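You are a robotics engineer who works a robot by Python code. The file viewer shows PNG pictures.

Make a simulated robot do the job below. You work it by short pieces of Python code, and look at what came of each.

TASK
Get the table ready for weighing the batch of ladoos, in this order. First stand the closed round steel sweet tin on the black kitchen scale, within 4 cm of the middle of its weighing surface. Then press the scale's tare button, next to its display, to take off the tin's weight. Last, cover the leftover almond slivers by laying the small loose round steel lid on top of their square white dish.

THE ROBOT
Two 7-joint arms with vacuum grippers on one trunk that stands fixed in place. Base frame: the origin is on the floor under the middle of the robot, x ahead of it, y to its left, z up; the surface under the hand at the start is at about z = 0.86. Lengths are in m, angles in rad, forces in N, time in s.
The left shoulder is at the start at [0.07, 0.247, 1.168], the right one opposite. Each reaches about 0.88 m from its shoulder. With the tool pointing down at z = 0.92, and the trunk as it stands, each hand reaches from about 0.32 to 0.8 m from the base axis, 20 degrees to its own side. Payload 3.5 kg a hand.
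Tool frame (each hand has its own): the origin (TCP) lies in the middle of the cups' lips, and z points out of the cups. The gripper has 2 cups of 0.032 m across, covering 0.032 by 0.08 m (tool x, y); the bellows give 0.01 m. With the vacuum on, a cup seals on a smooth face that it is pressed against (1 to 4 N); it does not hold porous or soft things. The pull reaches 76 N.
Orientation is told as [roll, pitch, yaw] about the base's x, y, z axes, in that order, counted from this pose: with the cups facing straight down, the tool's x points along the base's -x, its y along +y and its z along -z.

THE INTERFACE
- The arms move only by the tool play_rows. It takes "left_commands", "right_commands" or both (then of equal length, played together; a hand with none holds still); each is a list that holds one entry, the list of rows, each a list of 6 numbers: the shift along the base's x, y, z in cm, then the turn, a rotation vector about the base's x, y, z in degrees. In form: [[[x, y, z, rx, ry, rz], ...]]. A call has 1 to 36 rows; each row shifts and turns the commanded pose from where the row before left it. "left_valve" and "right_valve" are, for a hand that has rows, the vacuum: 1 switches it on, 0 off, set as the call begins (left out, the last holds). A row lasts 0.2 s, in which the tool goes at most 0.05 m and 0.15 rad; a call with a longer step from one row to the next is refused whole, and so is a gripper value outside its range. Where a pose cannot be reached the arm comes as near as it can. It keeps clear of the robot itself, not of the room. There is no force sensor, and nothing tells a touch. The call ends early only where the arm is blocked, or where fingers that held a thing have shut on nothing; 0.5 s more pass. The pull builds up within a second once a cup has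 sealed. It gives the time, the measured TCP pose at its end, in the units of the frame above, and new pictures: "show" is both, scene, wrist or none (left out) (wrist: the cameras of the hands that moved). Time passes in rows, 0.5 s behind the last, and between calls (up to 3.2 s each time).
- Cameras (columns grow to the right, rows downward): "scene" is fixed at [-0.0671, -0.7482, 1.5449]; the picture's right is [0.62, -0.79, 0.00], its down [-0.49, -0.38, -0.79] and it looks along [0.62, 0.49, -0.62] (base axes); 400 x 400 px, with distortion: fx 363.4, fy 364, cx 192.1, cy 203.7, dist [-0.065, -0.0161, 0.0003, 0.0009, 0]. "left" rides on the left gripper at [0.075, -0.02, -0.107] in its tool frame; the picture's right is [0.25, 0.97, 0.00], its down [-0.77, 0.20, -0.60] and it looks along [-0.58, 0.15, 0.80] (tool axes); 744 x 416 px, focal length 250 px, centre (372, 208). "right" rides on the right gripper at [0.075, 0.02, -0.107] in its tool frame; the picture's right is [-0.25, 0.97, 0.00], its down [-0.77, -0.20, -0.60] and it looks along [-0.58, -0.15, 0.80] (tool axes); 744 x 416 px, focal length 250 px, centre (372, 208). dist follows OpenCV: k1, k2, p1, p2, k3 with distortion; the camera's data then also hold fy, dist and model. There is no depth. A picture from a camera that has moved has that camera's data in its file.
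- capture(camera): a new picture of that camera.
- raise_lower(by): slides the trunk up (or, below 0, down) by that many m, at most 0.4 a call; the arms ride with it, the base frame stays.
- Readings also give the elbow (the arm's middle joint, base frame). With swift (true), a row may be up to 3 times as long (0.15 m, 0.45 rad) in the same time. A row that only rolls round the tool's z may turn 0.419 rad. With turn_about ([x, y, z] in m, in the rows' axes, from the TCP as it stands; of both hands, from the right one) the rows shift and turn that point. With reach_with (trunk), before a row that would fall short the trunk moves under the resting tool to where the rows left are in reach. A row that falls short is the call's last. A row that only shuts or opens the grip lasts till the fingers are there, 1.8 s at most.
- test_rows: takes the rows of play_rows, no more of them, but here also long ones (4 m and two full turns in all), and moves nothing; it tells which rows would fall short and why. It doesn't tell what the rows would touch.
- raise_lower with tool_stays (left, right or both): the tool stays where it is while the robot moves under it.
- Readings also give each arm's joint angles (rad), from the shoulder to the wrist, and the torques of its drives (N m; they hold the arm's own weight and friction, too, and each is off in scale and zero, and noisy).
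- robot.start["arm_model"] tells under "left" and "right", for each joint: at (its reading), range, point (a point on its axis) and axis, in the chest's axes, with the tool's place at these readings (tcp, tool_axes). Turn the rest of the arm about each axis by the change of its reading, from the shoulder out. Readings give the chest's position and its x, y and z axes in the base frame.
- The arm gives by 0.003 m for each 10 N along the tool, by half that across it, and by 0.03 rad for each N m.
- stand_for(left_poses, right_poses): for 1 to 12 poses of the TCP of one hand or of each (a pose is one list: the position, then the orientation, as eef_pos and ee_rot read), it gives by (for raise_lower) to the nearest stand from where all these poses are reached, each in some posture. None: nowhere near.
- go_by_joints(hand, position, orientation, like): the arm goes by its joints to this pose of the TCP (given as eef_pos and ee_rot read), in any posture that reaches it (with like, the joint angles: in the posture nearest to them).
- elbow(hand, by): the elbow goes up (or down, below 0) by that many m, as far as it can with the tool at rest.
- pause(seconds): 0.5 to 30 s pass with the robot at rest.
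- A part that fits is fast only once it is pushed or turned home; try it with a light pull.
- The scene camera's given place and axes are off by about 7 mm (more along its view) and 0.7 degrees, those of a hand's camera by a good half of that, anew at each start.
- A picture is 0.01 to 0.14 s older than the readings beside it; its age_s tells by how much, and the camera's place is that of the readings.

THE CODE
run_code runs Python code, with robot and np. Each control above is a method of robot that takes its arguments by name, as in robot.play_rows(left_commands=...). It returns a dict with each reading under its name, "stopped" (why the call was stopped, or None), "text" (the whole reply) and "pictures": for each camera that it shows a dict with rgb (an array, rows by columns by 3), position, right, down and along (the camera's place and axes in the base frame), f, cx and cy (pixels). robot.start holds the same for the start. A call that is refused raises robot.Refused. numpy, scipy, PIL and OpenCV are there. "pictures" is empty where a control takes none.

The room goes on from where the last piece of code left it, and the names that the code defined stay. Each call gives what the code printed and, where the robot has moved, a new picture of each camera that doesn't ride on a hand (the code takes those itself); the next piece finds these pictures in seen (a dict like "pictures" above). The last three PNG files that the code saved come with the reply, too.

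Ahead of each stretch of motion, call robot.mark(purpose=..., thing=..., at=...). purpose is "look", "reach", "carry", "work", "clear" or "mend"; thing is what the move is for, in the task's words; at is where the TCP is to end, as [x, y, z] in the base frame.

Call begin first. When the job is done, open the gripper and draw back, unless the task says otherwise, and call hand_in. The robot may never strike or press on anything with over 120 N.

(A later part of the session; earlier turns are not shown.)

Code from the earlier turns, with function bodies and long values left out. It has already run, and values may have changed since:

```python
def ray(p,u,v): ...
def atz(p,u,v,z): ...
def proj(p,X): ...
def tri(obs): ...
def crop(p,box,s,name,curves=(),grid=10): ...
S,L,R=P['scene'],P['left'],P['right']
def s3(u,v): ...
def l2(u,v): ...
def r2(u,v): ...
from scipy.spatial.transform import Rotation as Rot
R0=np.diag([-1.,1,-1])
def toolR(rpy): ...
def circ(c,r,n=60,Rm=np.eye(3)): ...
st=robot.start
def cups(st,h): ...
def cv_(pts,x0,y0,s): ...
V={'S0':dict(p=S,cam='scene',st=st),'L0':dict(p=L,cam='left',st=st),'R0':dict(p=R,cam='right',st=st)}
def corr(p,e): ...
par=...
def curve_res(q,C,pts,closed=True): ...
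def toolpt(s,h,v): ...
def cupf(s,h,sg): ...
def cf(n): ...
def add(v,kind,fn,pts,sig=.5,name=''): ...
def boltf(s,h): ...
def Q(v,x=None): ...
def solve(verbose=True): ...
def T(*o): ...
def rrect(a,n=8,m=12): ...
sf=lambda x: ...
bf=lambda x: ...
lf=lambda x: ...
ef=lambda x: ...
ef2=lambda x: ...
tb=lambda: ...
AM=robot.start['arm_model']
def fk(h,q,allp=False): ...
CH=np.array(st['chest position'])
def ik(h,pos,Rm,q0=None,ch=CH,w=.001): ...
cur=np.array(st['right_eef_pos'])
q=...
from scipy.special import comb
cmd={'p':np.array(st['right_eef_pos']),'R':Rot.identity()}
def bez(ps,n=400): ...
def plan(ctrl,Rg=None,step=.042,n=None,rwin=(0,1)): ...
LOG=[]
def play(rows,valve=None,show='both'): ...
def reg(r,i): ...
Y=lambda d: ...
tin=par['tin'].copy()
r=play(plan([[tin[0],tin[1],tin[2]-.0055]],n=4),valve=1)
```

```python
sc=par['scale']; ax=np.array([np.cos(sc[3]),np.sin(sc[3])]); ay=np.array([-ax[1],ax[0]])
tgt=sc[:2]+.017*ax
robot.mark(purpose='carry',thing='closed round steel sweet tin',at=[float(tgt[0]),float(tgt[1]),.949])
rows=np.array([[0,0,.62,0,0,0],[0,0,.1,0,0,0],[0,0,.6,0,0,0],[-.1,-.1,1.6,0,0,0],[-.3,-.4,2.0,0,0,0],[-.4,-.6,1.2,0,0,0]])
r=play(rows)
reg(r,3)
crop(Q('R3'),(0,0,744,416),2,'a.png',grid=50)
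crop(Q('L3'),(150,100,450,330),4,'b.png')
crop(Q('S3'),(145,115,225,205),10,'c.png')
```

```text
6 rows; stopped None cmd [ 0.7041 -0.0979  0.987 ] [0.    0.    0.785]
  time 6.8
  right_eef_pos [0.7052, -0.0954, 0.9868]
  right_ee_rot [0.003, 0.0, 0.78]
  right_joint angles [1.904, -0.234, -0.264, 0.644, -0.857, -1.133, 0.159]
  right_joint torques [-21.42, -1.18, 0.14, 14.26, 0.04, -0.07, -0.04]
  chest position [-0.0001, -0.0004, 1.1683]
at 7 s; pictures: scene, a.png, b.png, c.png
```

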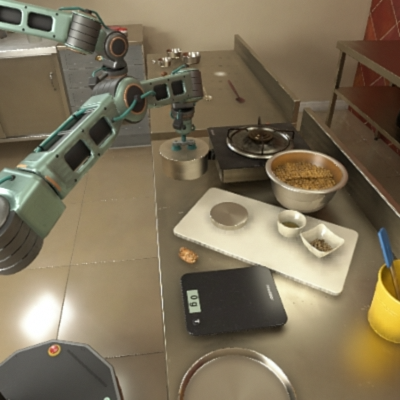

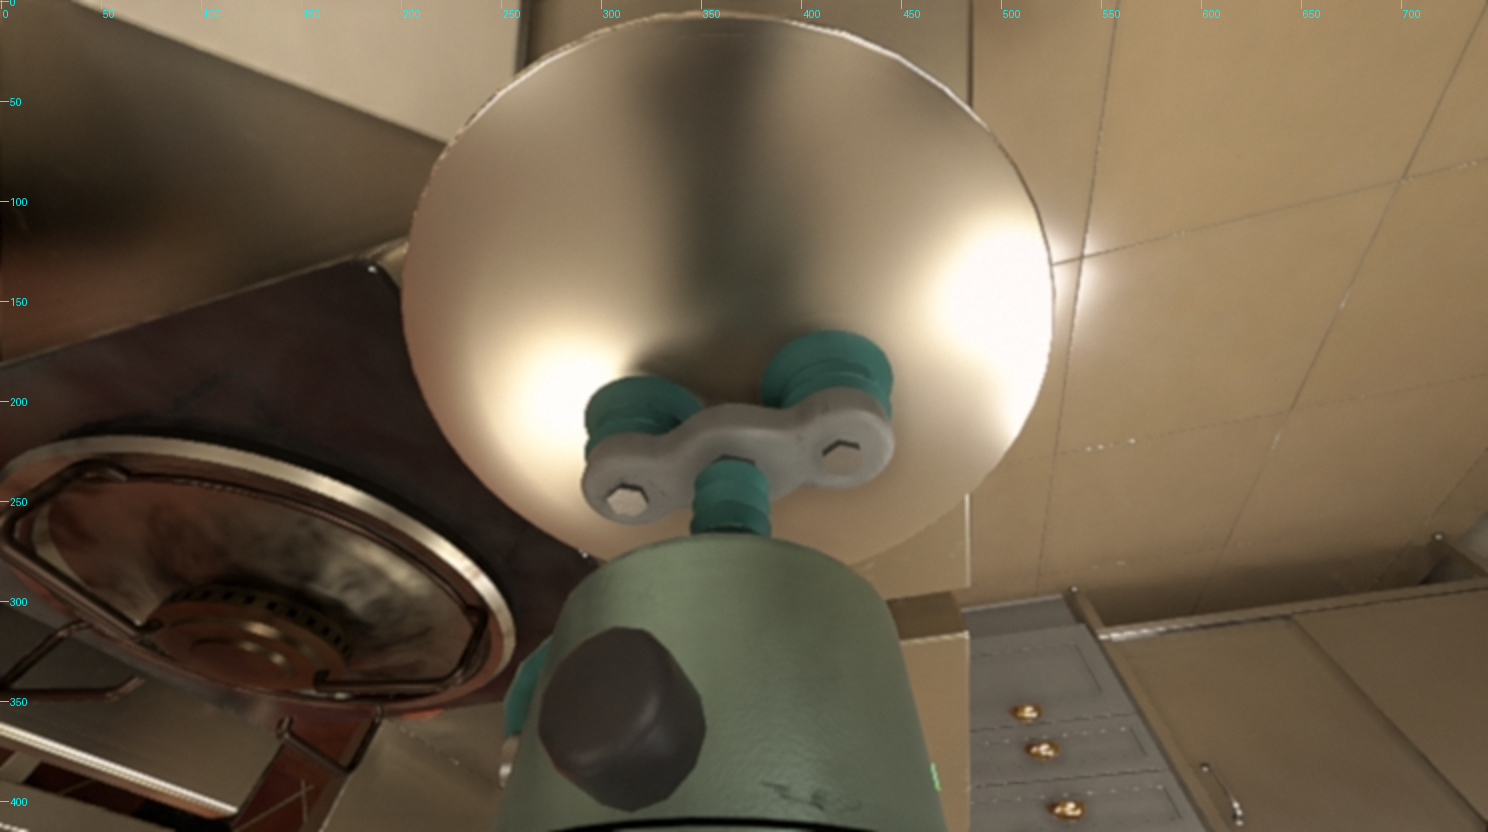

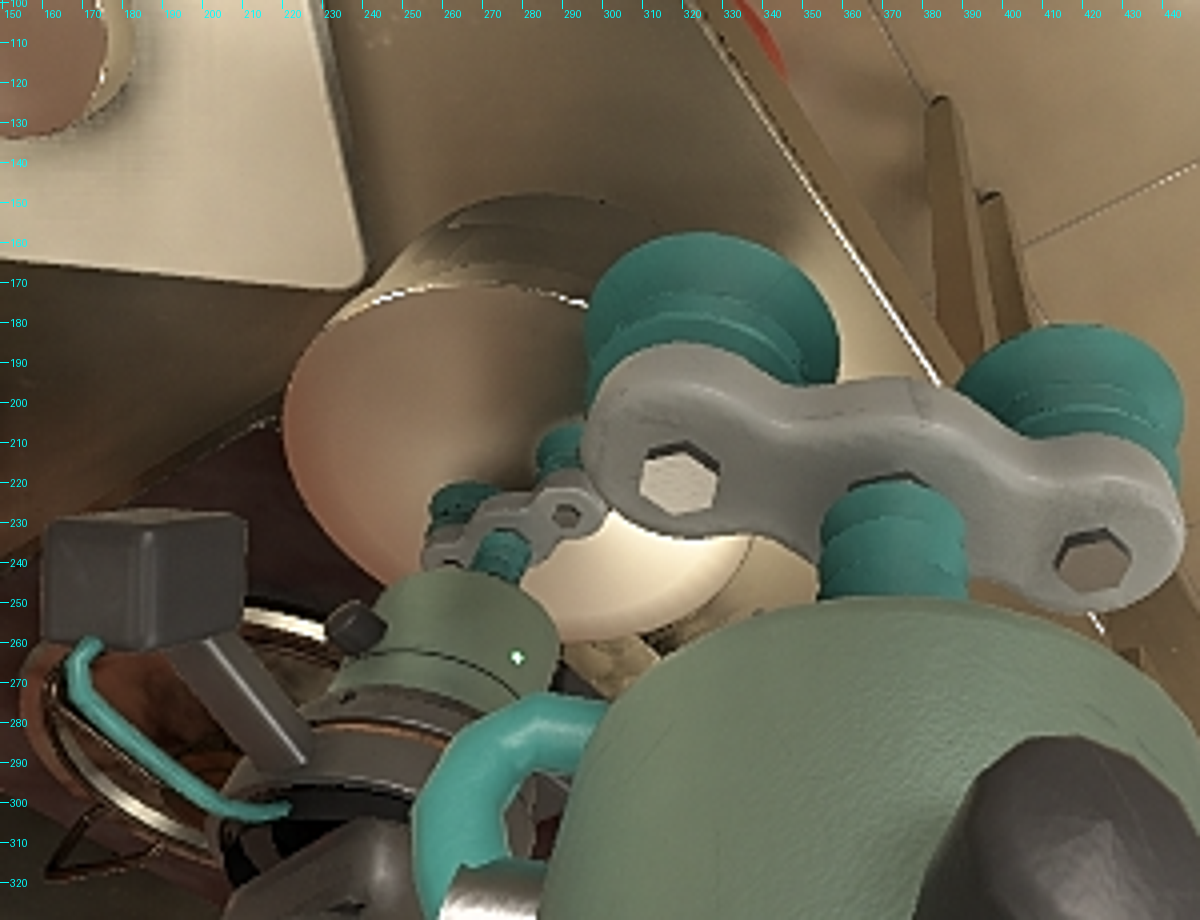

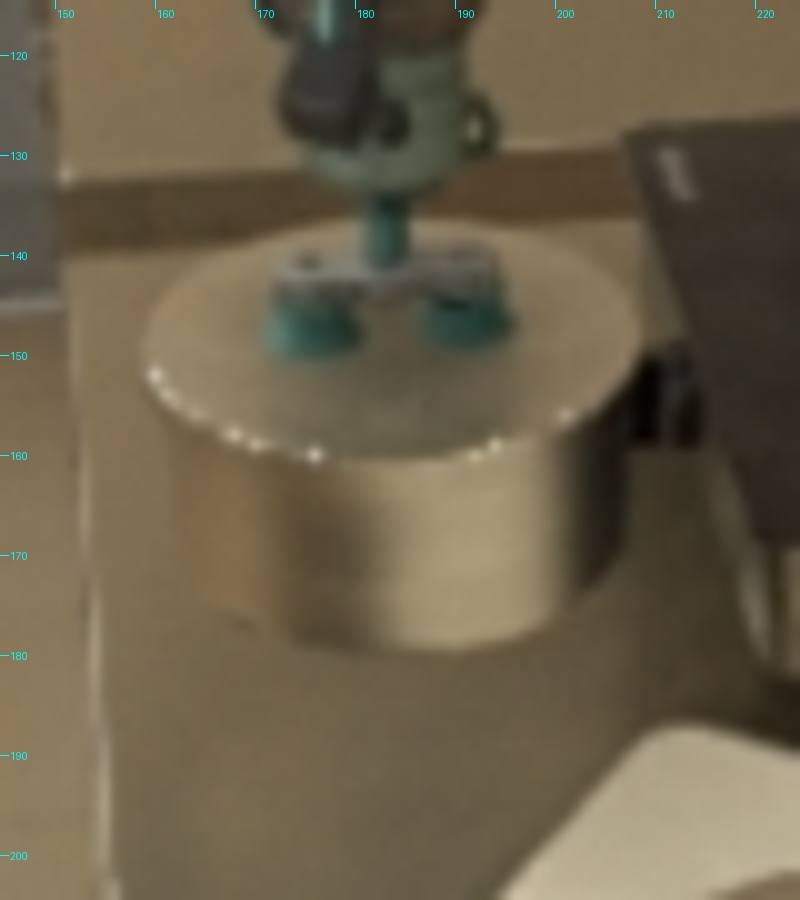

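```python
r=play(plan([[.62,-.21,1.005],[tgt[0]+.02,tgt[1]+.025,1.01],[tgt[0],tgt[1],.972]],step=.04))
reg(r,4)
crop(Q('R4'),(0,0,744,416),2,'a.png',[sf(par),bf(par)],grid=50)
crop(Q('R4'),(430,0,650,160),6,'b.png')
crop(Q('S4'),(165,200,355,345),7,'c.png')
```

```text
18 rows; stopped None cmd [ 0.4015 -0.4999  0.972 ] [0.    0.    0.785]
  time 12.0
  right_eef_pos [0.4032, -0.5025, 0.9718]
  right_ee_rot [0.003, 0.0, 0.782]
  right_joint angles [2.522, 0.23, -0.702, 2.019, -0.265, -0.492, -1.354]
  right_joint torques [-10.31, 8.63, 3.62, 8.88, 0.04, -0.06, 0.06]
  chest position [0.0002, -0.0002, 1.1682]
at 12 s; pictures: scene, a.png, b.png, c.png
```

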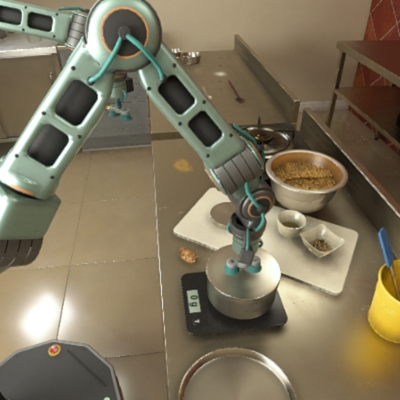

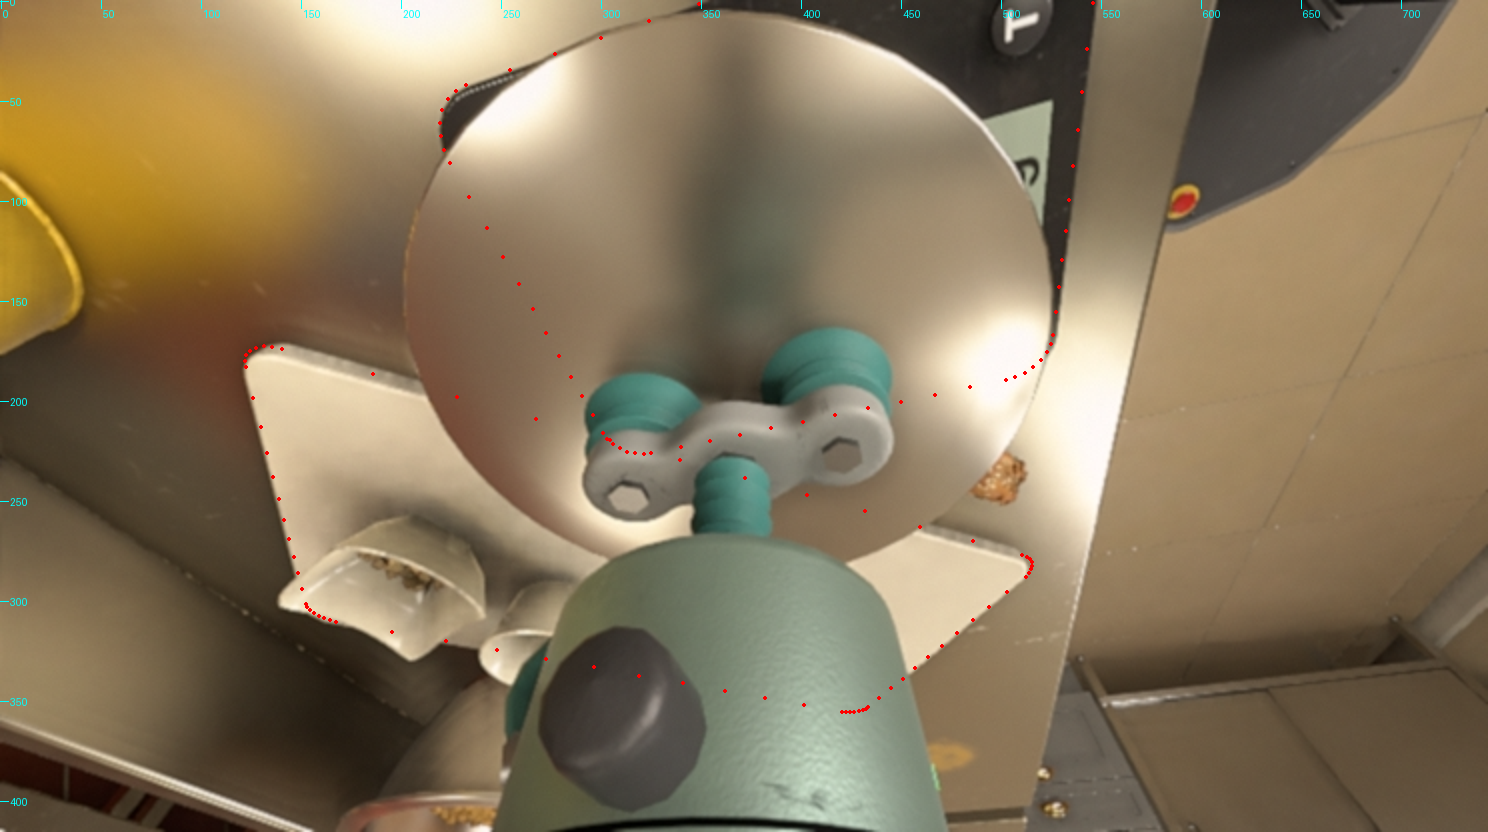

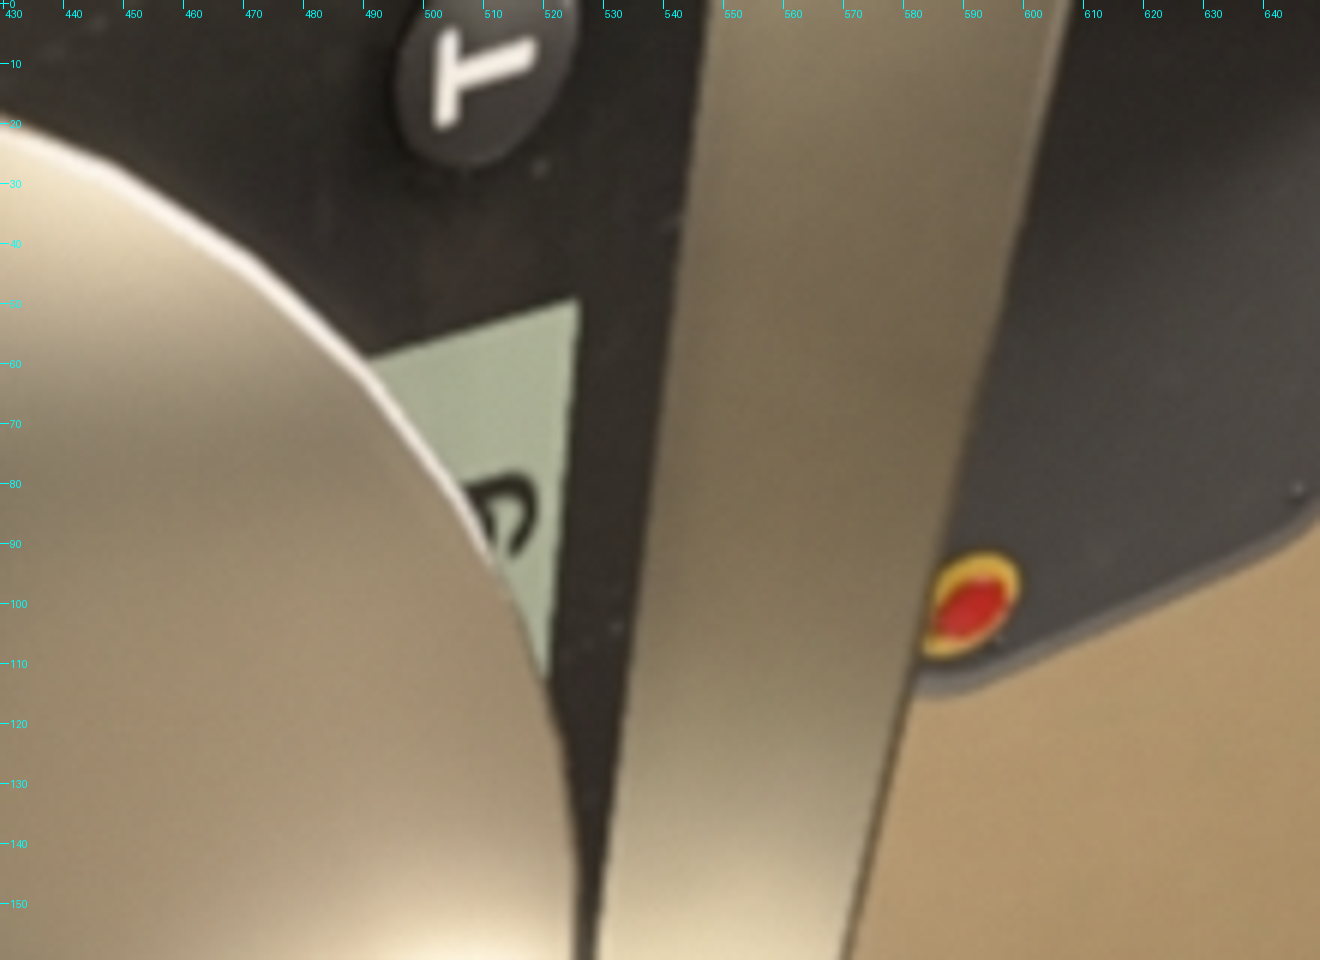

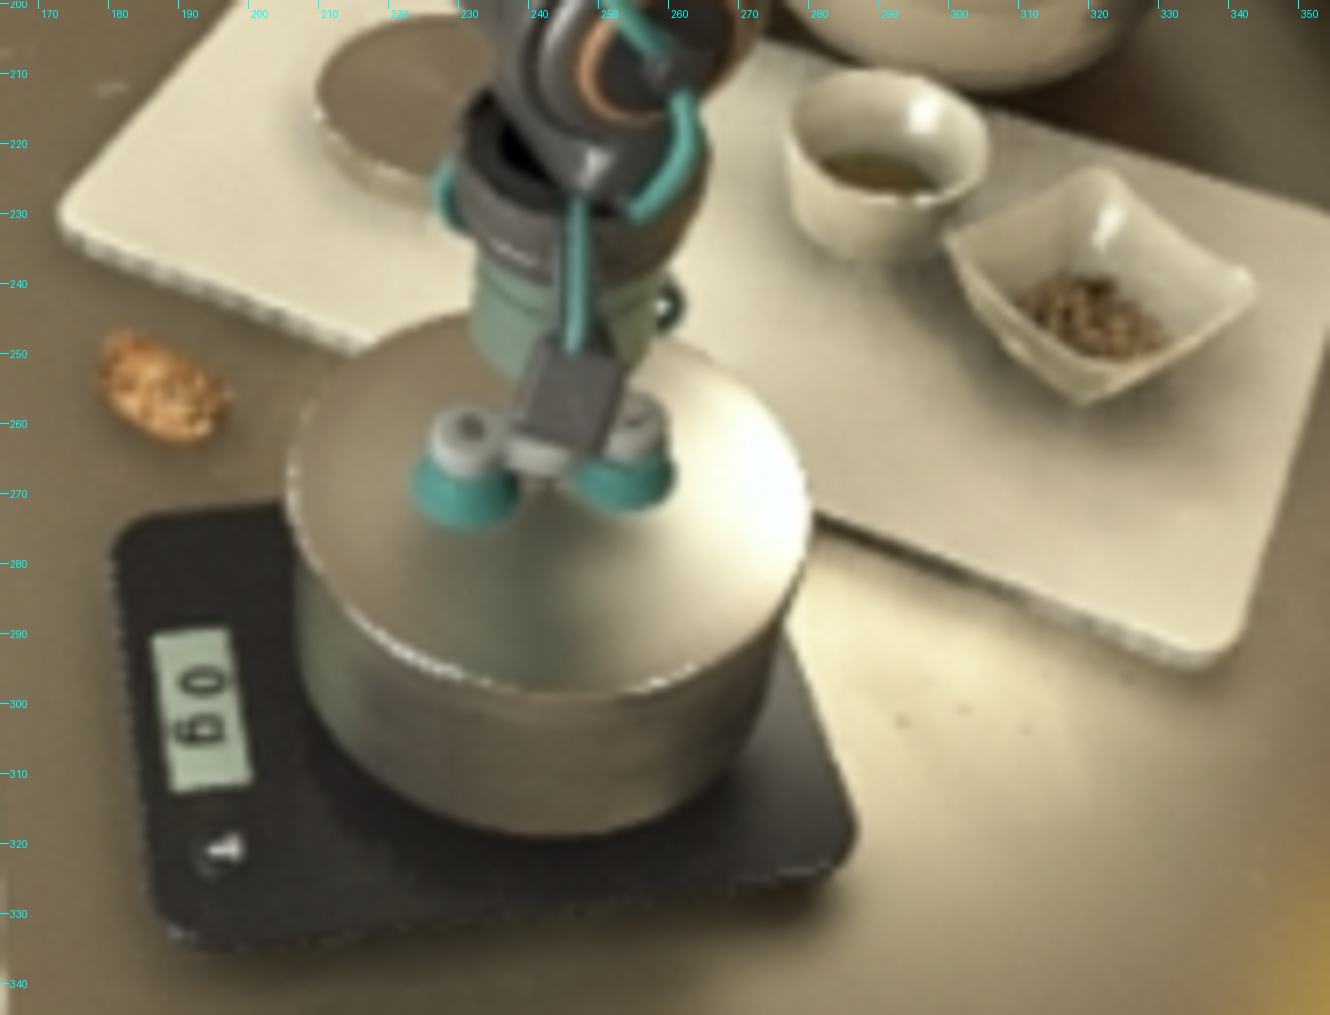

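```python
r4=r
add('S4','c',cupf(r4,'right',1),cv_([(412,487),(430,517),(468,528),(505,517),(521,487)],165,200,7),name='cup')
add('S4','c',cupf(r4,'right',-1),cv_([(575,485),(600,506),(635,511),(665,498),(677,472)],165,200,7),name='cup')
add('S4','p',boltf(r4,'right'),cv_([(632,415),(468,429)],165,200,7),.7,name='bolt')
add('R4','c',sf,np.r_[cv_([(708,5),(675,300),(640,600),(597,940)],430,0,6),cv_([(441,125),(455,99),(500,81)],0,0,2)],1,'scale')
add('R4','c',bf,cv_([(245,368),(270,470),(296,565),(960,631),(1025,579),(915,670),(980,548),(350,376)],0,0,2),1,'board')
add('R4','l',lambda x:ef(x)[10:],np.r_[cv_([(1062,5),(950,490),(843,950)],430,0,6),cv_([(1075,610),(1050,720)],0,0,2)],1,'edge')
par['disp']=np.array([.327,-.425,.876,-.79,.013,.029])
def df(x):
    a=x['disp'];u=np.array([np.cos(a[3]),np.sin(a[3]),0]);w=np.array([-u[1],u[0],0])
    return np.array([a[:3]+i*a[4]*u+j*a[5]*w for i,j in[(-1,1),(1,1),(1,-1),(-1,-1)]])
add('S0','p',df,cv_([(149,319),(247,311),(280,513),(175,524)],170,255,9),.3,'disp')
add('R4','p',lambda x:df(x)[3],cv_([(580,297)],430,0,6),.5,'disp')
add('R4','c',df,cv_([(375,358),(548,665)],430,0,6),.5,'disp')
add('R0','p',lambda x:df(x)[1],cv_([(428,27)],250,0,3),.5,'disp')
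par['btn']=np.array([.291,-.463,.878,.009])
add('R4','c',cf('btn'),cv_([(420,10),(395,85),(415,148),(465,167),(525,143),(565,85),(578,20)],430,0,6),.5,'btn')
par['T']=np.array([.291,-.463])
Tf=lambda x:np.r_[x['T'],x['btn'][2]]
def centroid(p,box,th):
    g=p['rgb'][box[1]:box[3],box[0]:box[2]].astype(float).mean(2); w=np.clip(g-th,0,None)
    yy,xx=np.mgrid[box[1]:box[3],box[0]:box[2]]; return np.array([(w*xx).sum(),(w*yy).sum()])/w.sum()
add('R4','p',Tf,centroid(V['R4']['p'],(498,2,521,24),80),.4,'T')
add('S0','p',Tf,centroid(S,(192,316,202,326),65),.3,'T')
solve()
crop(Q('R4'),(125,245,265,345),9,'a.png')
crop(Q('S4'),(290,215,355,265),18,'b.png')
t4=np.array(r4['right_eef_pos'])+[.001,.0007,0]
crop(Q('S4'),(165,200,355,345),7,'c.png',[circ(t4-[0,0,.002],.078),circ(t4-[0,0,.0745],.0755)])
```

```text
scene [ 0.0011 -0.0052  0.0021  0.0034 -0.0114  0.0103] +- [0.0011 0.0012 0.0012 0.0012 0.0013 0.0012]
left [-0.0013  0.0025 -0.     -0.0003  0.0046 -0.0087] +- [0.0002 0.0005 0.0006 0.0014 0.0012 0.0013]
right [ 0.0029 -0.0018  0.004  -0.0051 -0.0036  0.0033] +- [0.0001 0.0004 0.0006 0.0012 0.0007 0.0009]
tin [ 0.712  -0.0868  0.9321  0.0778] +- [0.0003 0.0002 0.0009 0.0002]
lid [ 0.6244 -0.3241  0.8866  0.054 ] +- [0.0005 0.0004 0.0009 0.0002]
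bolt [0.0266] +- [0.0007]
cup [0.0162 0.0001] +- [0.0001 0.0007]
scale [ 0.3901 -0.4873  0.8769 -0.7842  0.109   0.084   0.0202] +- [0.0004 0.0004 0.0011 0.0047 0.0005 0.0004 0.0015]
board [ 0.6335 -0.4371  0.8721 -1.4162  0.2292  0.1239  0.0175] +- [0.0005 0.0005 0.0009 0.0023 0.0004 0.0004 0.0014]
logo [ 0.4541 -0.5515] +- [0.0008 0.0008]
edge [0.8473 0.194  0.8581 0.7871] +- [0.0024 0.0022 0.0011 0.0013]
disp [ 0.3293 -0.4267  0.878  -0.7843  0.0126  0.0308] +- [0.0003 0.0004 0.0011 0.0073 0.0003 0.0003]
btn [ 0.2902 -0.4659  0.881   0.0088] +- [0.0004 0.0005 0.0014 0.0001]
T [ 0.2912 -0.4665] +- [0.0003 0.0005]
[('L0', 'cup', 0.25), ('L0', 'cup', 0.3), ('R0', 'cup', 0.15), ('R0', 'cup', 0.16), ('S0', 'cup', 0.15), ('S0', 'cup', 0.16), ('S0', 'cup', 0.32), ('S0', 'cup', 0.34), ('L0', 'bolt', 0.44), ('R0', 'bolt', 0.15), ('S0', 'bolt', 0.48), ('L0', 'tin', 0.33), ('R0', 'tin', 0.46), ('S0', 'tin', 0.23), ('L0', 'lid', 0.3), ('R0', 'lid', 0.4), ('S0', 'lid', 0.2), ('L0', 'lidc', 0.32), ('R0', 'lidc', 0.37), ('S0', 'scale', 0.37), ('R0', 'scale', 0.53), ('S0', 'logo', 0.43), ('R0', 'logo', 0.28), ('L0', 'board', 0.38), ('R0', 'board', 0.52), ('R0', 'board', 0.54), ('S0', 'board', 0.42), ('S0', 'board', 0.45), ('S0', 'edge', 0.54), ('R0', 'edge', 1.21), ('L0', 'edge', 0.28), ('S0', 'corner', 0.26), ('R0', 'corner', 0.07), ('R1', 'tin', 0.54), ('R1', 'tinc', 0.16), ('R1', 'board', 0.72), ('S4', 'cup', 0.26), ('S4', 'cup', 0.28), ('S4', 'bolt', 0.62), ('R4', 'scale', 0.47), ('R4', 'board', 0.91), ('R4', 'edge', 0.37), ('S0', 'disp', 0.12), ('R4', 'disp', 0.06), ('R4', 'disp', 0.13), ('R0', 'disp', 0.2), ('R4', 'btn', 0.26), ('R4', 'T', 0.06), ('S0', 'T', 0.13)]
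at 12 s; pictures: a.png, b.png, c.png
```

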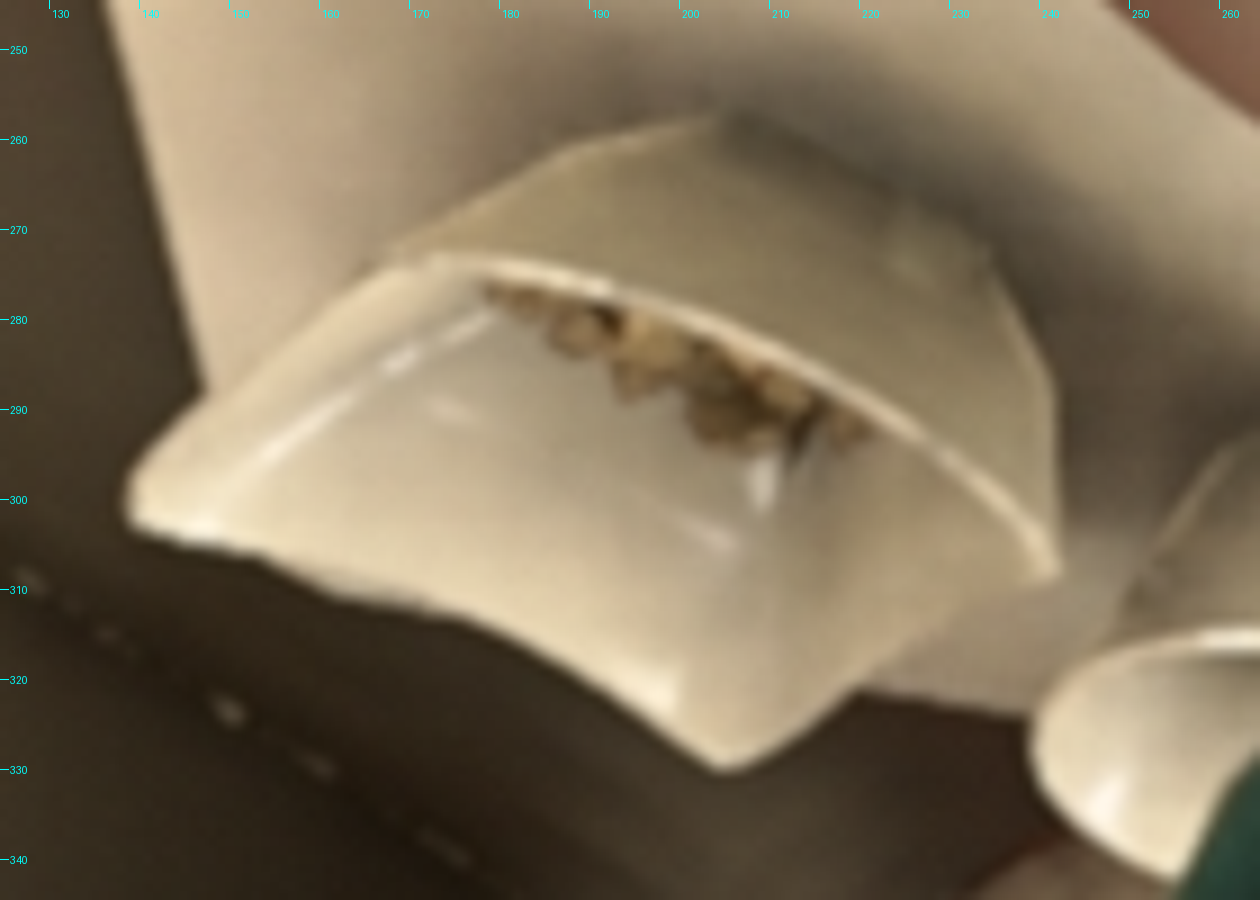

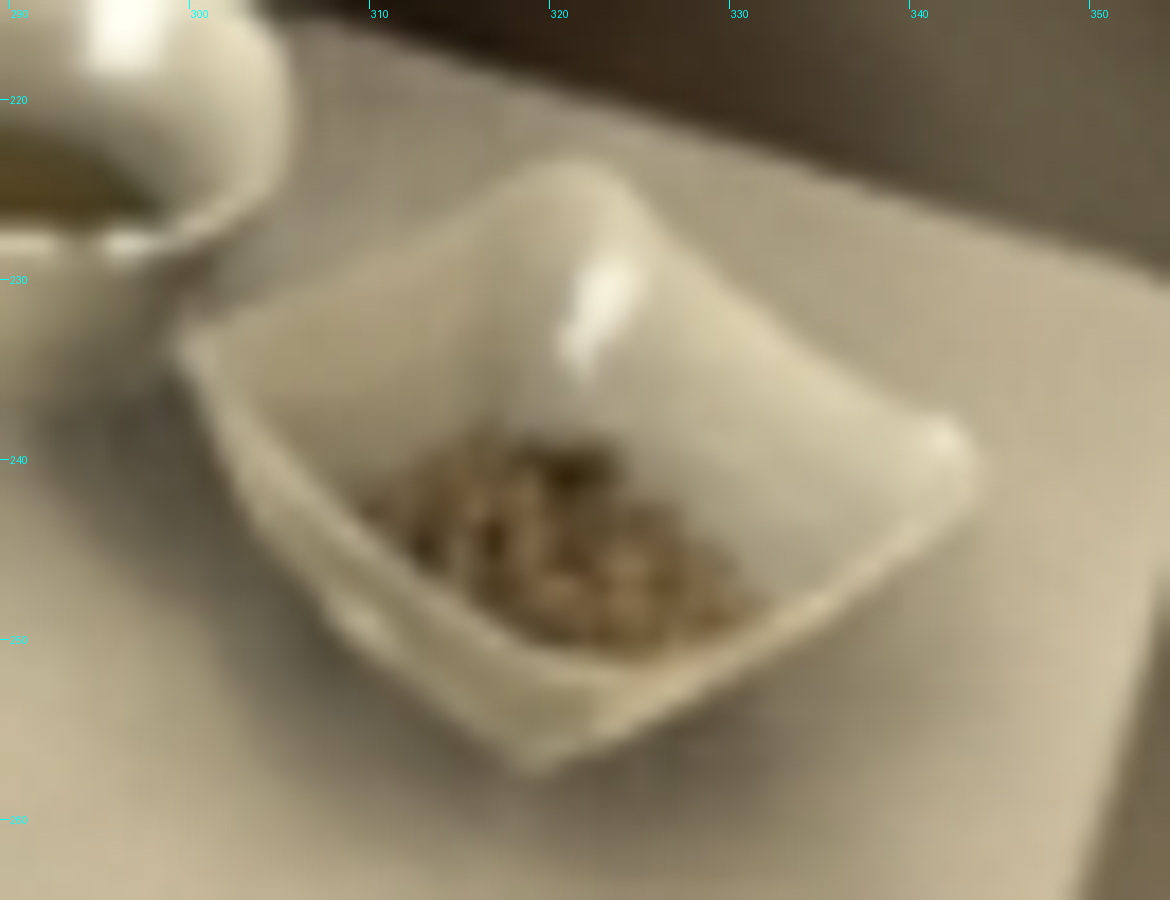

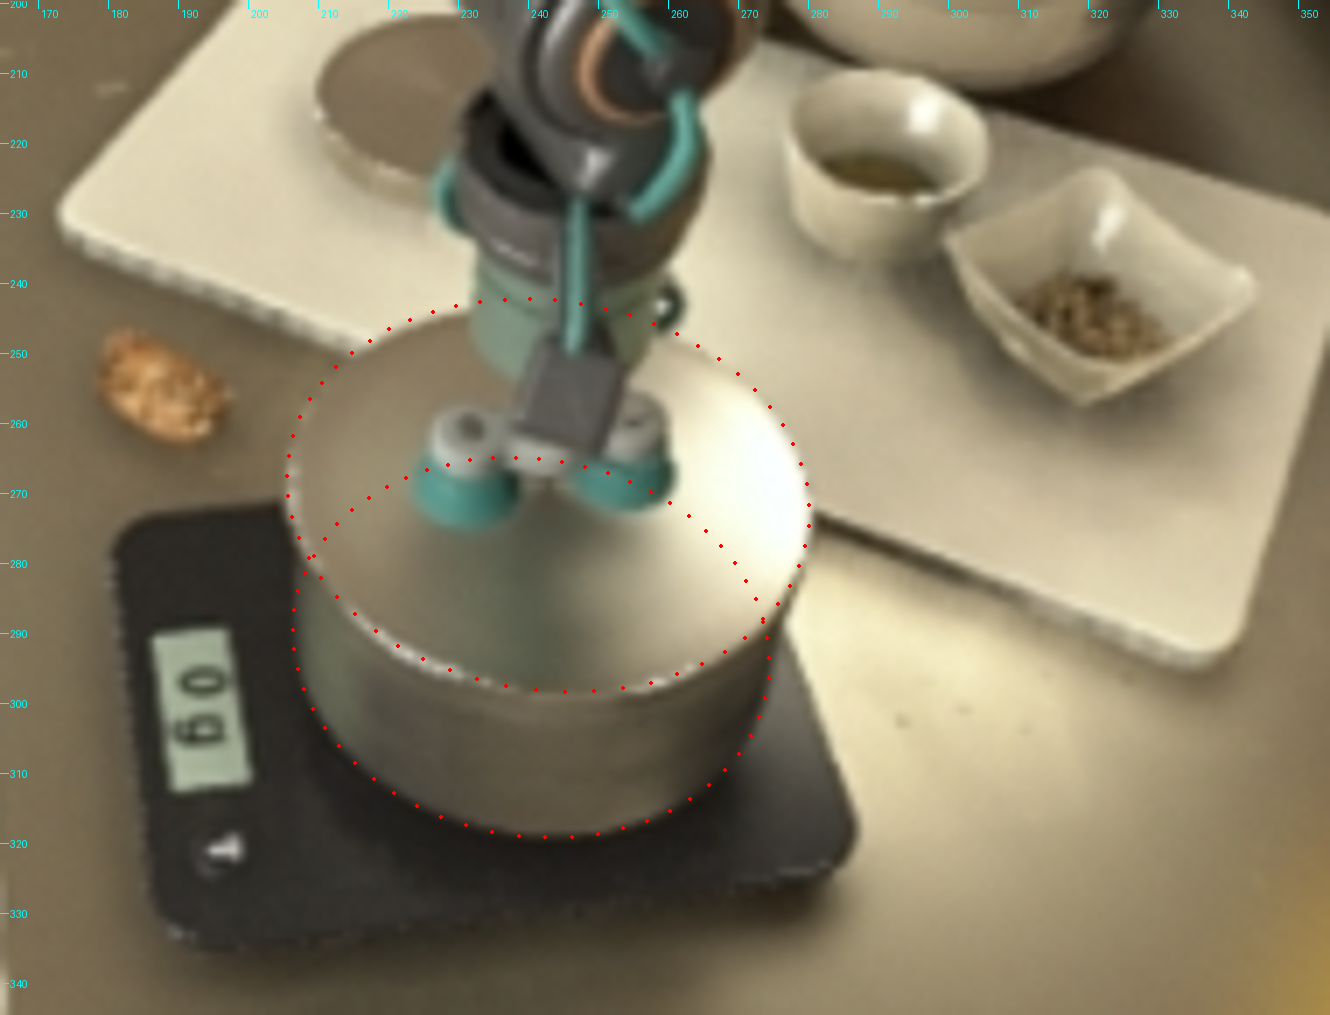

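```python
d=(np.array([.3995,-.4975,.9515])-cmd['p'])*100
r=play(np.array([[*(d*k),0,0,0] for k in(.45,.35,.15,.05)]))
reg(r,5)
crop(Q('R5'),(0,0,744,416),2,'a.png',[sf(par),cf('btn')(par)],grid=50)
crop(Q('S5'),(165,220,305,345),8,'c.png')
```

```text
4 rows; stopped None cmd [ 0.3995 -0.4975  0.9515] [0.    0.    0.785]
  time 13.0
  right_eef_pos [0.4003, -0.4989, 0.953]
  right_ee_rot [0.001, -0.001, 0.78]
  right_joint angles [2.484, 0.248, -0.686, 2.033, -0.265, -0.436, -1.354]
  right_joint torques [-10.69, 8.01, 4.06, 8.71, -0.19, -0.16, 0.06]
  chest position [-0.0003, -0.0001, 1.1682]
at 13 s; pictures: scene, a.png, c.png
```

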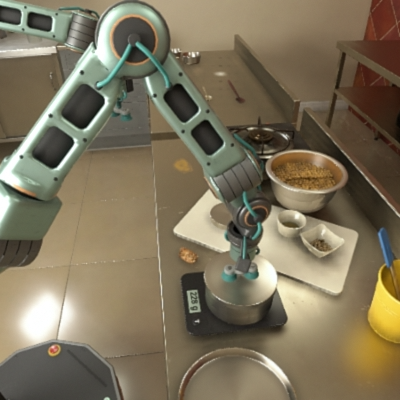

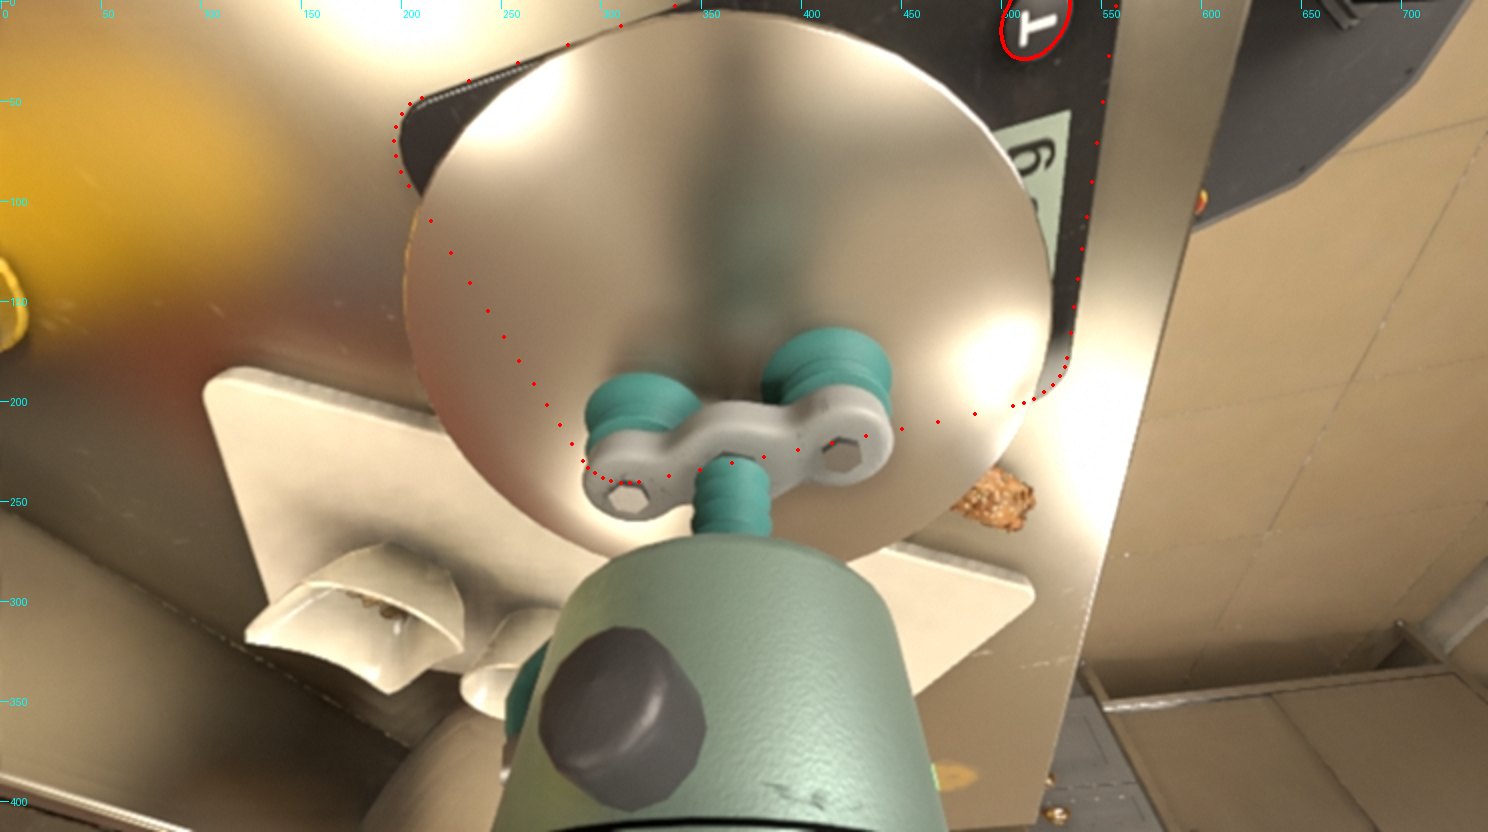

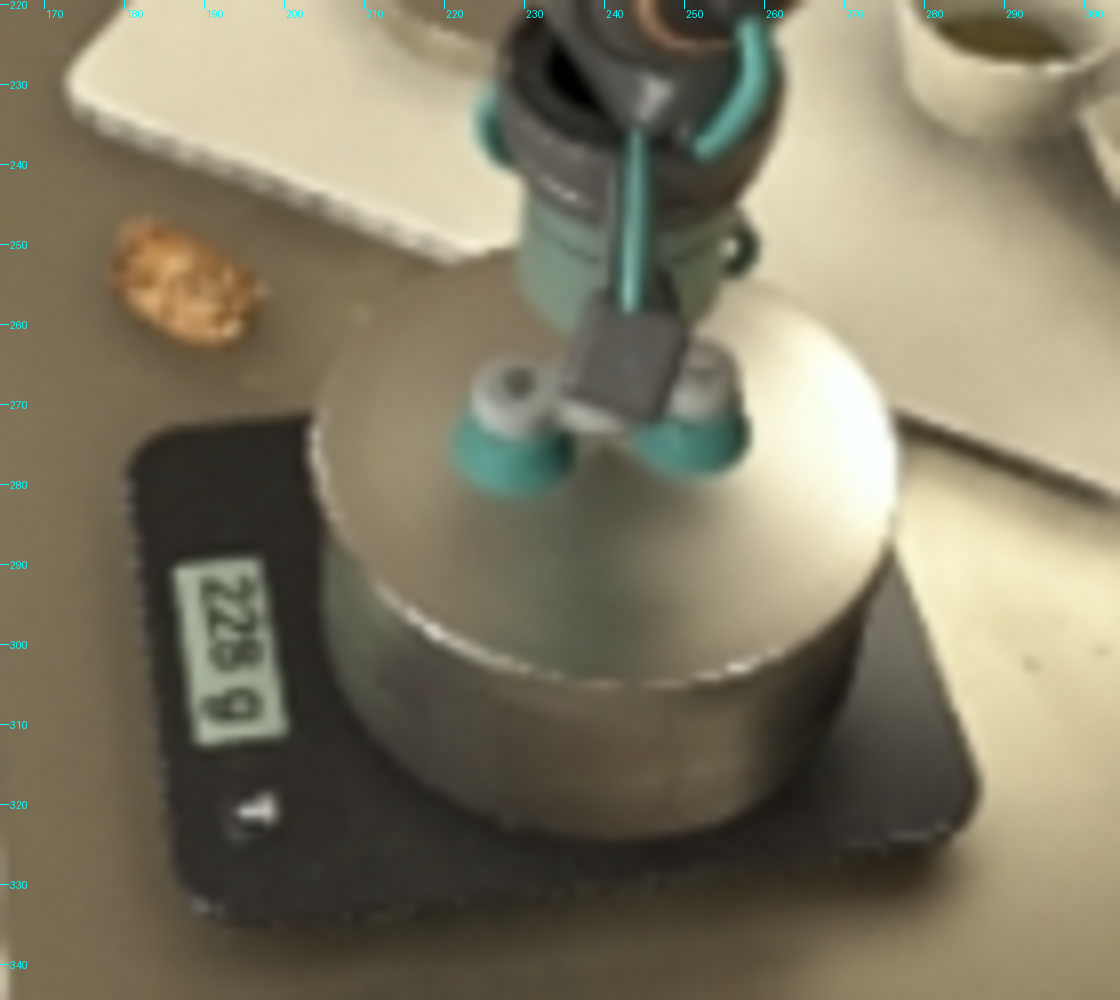

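```python
robot.mark(purpose='clear',thing='closed round steel sweet tin',at=[.3995,-.4975,.953])
r=play(np.zeros((1,6)),valve=0,show='none')
assert r['right_joint torques'][0]>5, 'still sucking'
sc=par['scale']; ax=np.array([np.cos(sc[3]),np.sin(sc[3])]); ay=np.array([-ax[1],ax[0]])
btn=par['btn'].copy()
pp=btn[:2]-ax*(.024+.009)
ctrl=[[.3995,-.4975,1.0],[.37,-.486,1.0],[pp[0]-.01,pp[1]+.004,1.0],[pp[0],pp[1],.99],[pp[0],pp[1],.895]]
c=bez([cmd['p']]+ctrl,30)
for a in c[::2]: print(a.round(3), 'inner cup gap to tin rim',round(np.linalg.norm(a[:2]+ax*.024-[.401,-.498])-.078-.016,3))
robot.mark(purpose='reach',thing="scale's tare button",at=[float(pp[0]),float(pp[1]),.895])
r=play(plan(ctrl,step=.03))
reg(r,6)
crop(Q('R6'),(0,0,744,416),2,'a.png',[sf(par),cf('btn')(par)],grid=50)
crop(Q('R6'),(250,120,480,280),5,'b.png')
crop(Q('S6'),(135,220,305,365),7,'c.png')
```

```text
1 rows; stopped None cmd [ 0.3995 -0.4975  0.9515] [0.    0.    0.785]
  time 13.6
  right_eef_pos [0.3998, -0.4996, 0.9495]
  right_ee_rot [0.001, 0.0, 0.784]
  right_joint angles [2.482, 0.248, -0.684, 2.033, -0.265, -0.433, -1.358]
  right_joint torques [14.09, -7.21, -1.83, -3.74, 0.05, -0.01, 0.02]
  chest position [0.0003, -0.0011, 1.1673]
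[ 0.4   -0.498  0.952] inner cup gap to tin rim -0.071
[ 0.398 -0.497  0.966] inner cup gap to tin rim -0.073
[ 0.393 -0.495  0.977] inner cup gap to tin rim -0.078
[ 0.384 -0.491  0.985] inner cup gap to tin rim -0.084
[ 0.372 -0.486  0.99 ] inner cup gap to tin rim -0.081
[ 0.358 -0.48   0.993] inner cup gap to tin rim -0.068
[ 0.342 -0.474  0.995] inner cup gap to tin rim -0.051
[ 0.325 -0.467  0.994] inner cup gap to tin rim -0.033
[ 0.309 -0.46   0.992] inner cup gap to tin rim -0.016
[ 0.295 -0.454  0.987] inner cup gap to tin rim -0.001
[ 0.283 -0.449  0.98 ] inner cup gap to tin rim 0.012
[ 0.274 -0.446  0.97 ] inner cup gap to tin rim 0.021
[ 0.269 -0.444  0.955] inner cup gap to tin rim 0.027
[ 0.267 -0.443  0.936] inner cup gap to tin rim 0.029
[ 0.267 -0.443  0.91 ] inner cup gap to tin rim 0.029
11 rows; stopped None cmd [ 0.2668 -0.4426  0.895 ] [0.    0.    0.785]
  time 16.1
  right_eef_pos [0.269, -0.4435, 0.8958]
  right_ee_rot [0.001, 0.0, 0.784]
  right_joint angles [2.464, 0.321, -0.756, 2.457, -0.255, 0.017, -1.567]
  right_joint torques [11.52, -7.22, -1.3, -0.44, -0.04, -0.04, 0.03]
  chest position [0.0003, -0.0009, 1.1674]
at 16 s; pictures: scene, a.png, b.png, c.png
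```

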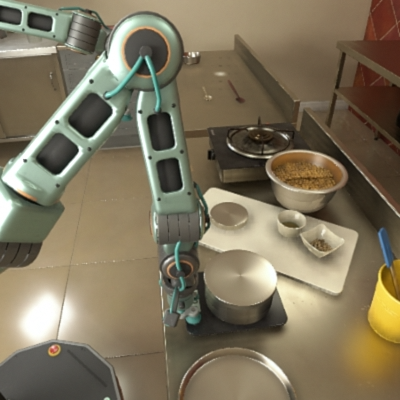

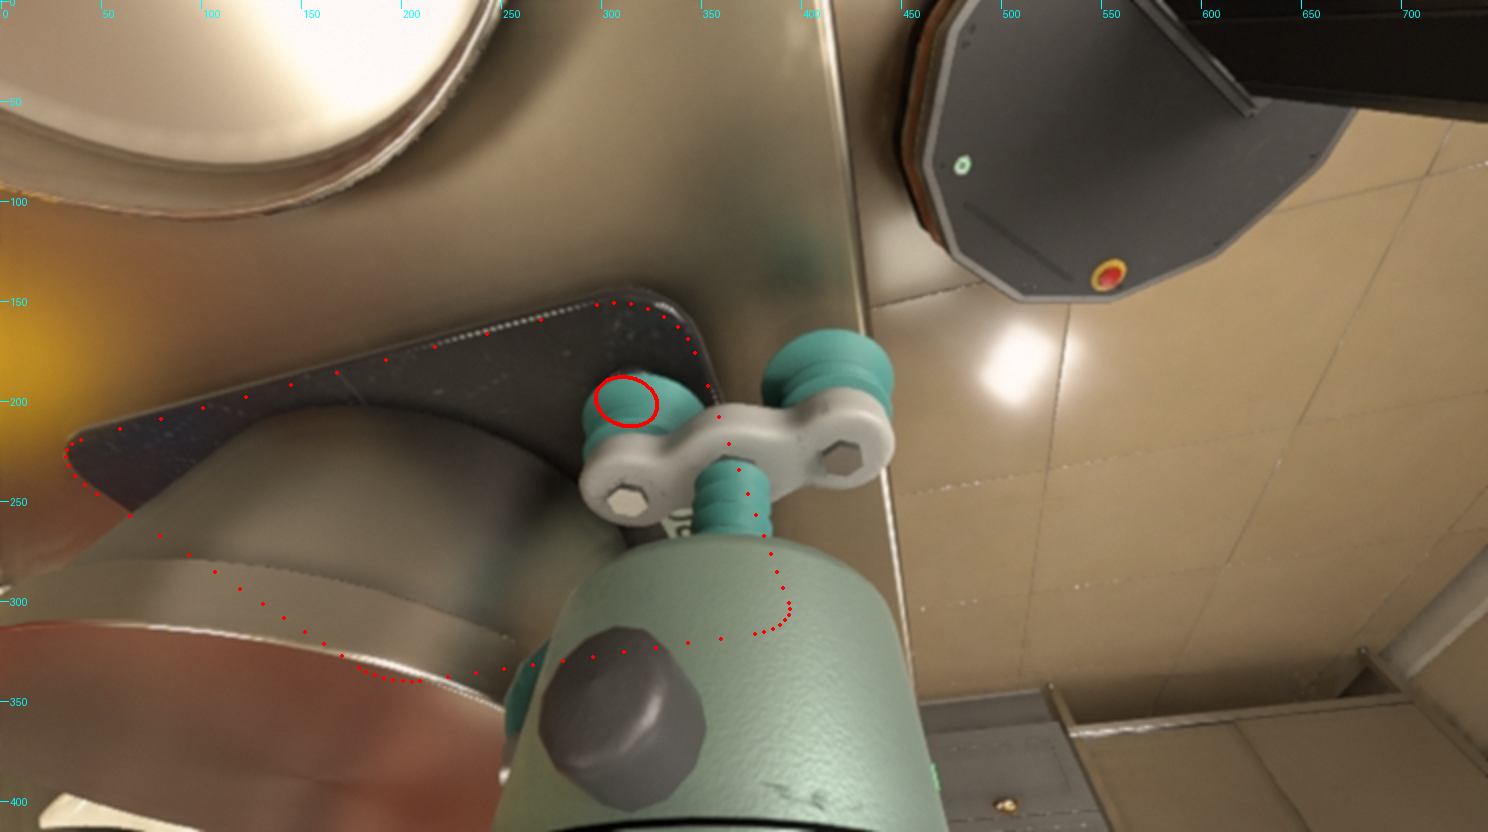

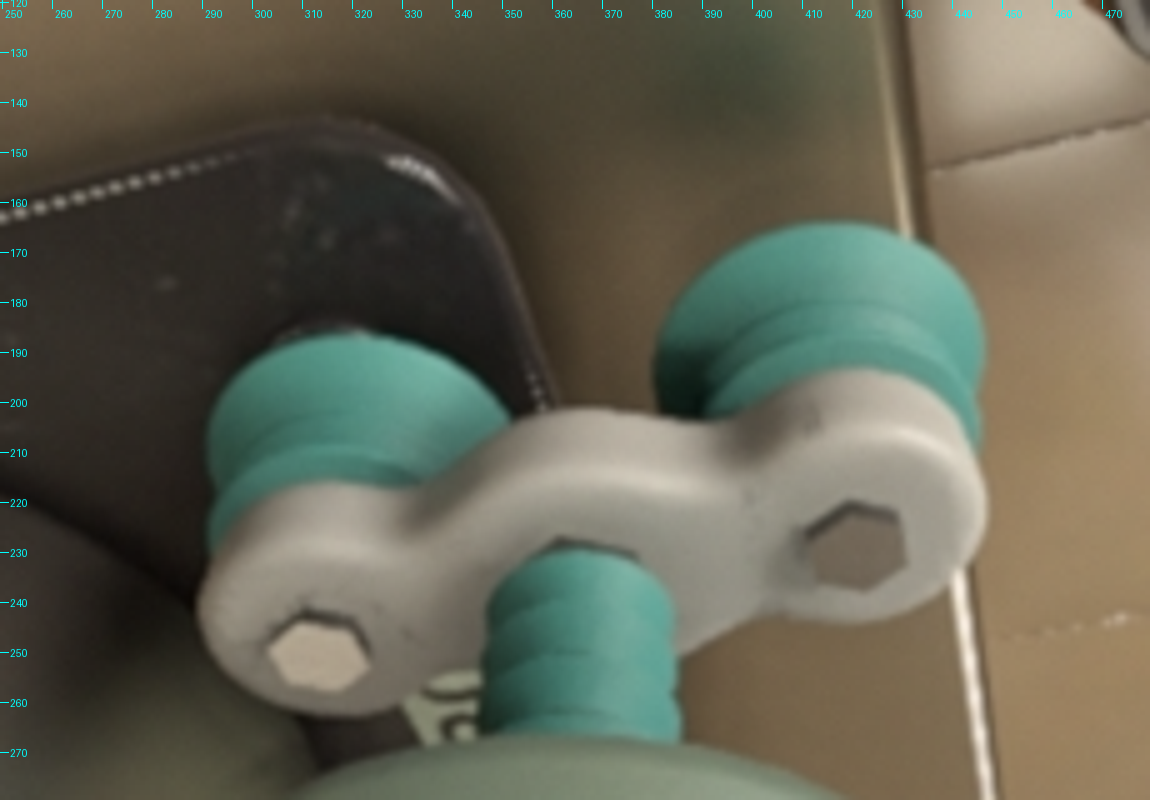

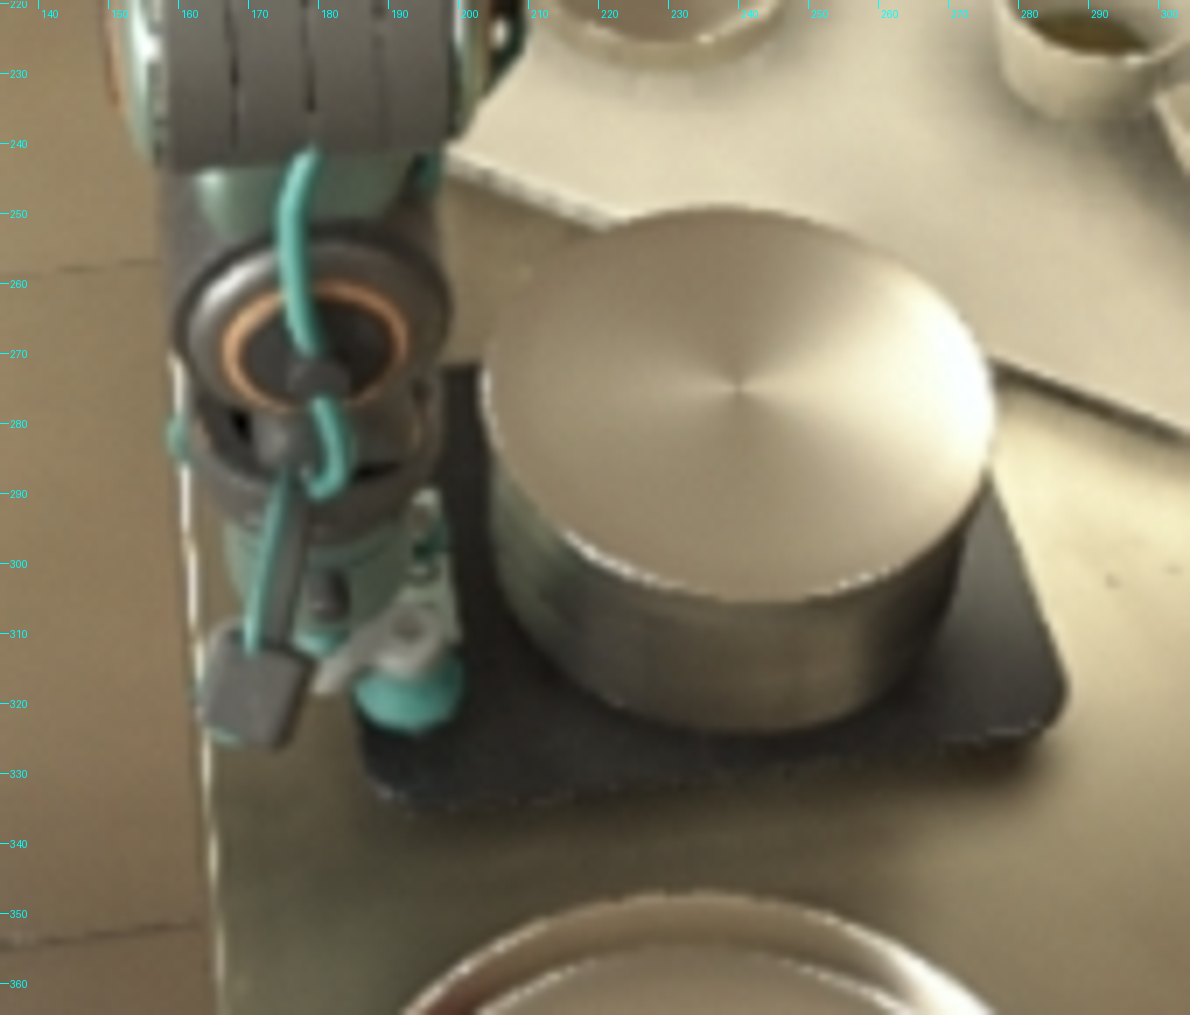

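```python
robot.mark(purpose='work',thing="scale's tare button",at=[float(pp[0]),float(pp[1]),.877])
d=(np.array([pp[0]-.0005,pp[1],.877])-cmd['p'])*100
r=play(np.array([[*(d*k),0,0,0] for k in(.5,.35,.15)]))
reg(r,7)
crop(Q('R7'),(0,0,744,416),2,'a.png',[sf(par),cf('btn')(par)],grid=50)
crop(Q('R7'),(250,120,480,280),5,'b.png')
crop(Q('S7'),(135,220,305,365),7,'c.png')
```

```text
3 rows; stopped None cmd [ 0.2663 -0.4426  0.877 ] [0.    0.    0.785]
  time 17.1
  right_eef_pos [0.2671, -0.4425, 0.8779]
  right_ee_rot [-0.001, 0.0, 0.784]
  right_joint angles [2.405, 0.36, -0.728, 2.443, -0.255, 0.072, -1.569]
  right_joint torques [11.09, -6.3, -1.24, -0.39, -0.05, 0.0, -0.06]
  chest position [0.0001, -0.0006, 1.1674]
at 17 s; pictures: scene, a.png, b.png, c.png
```

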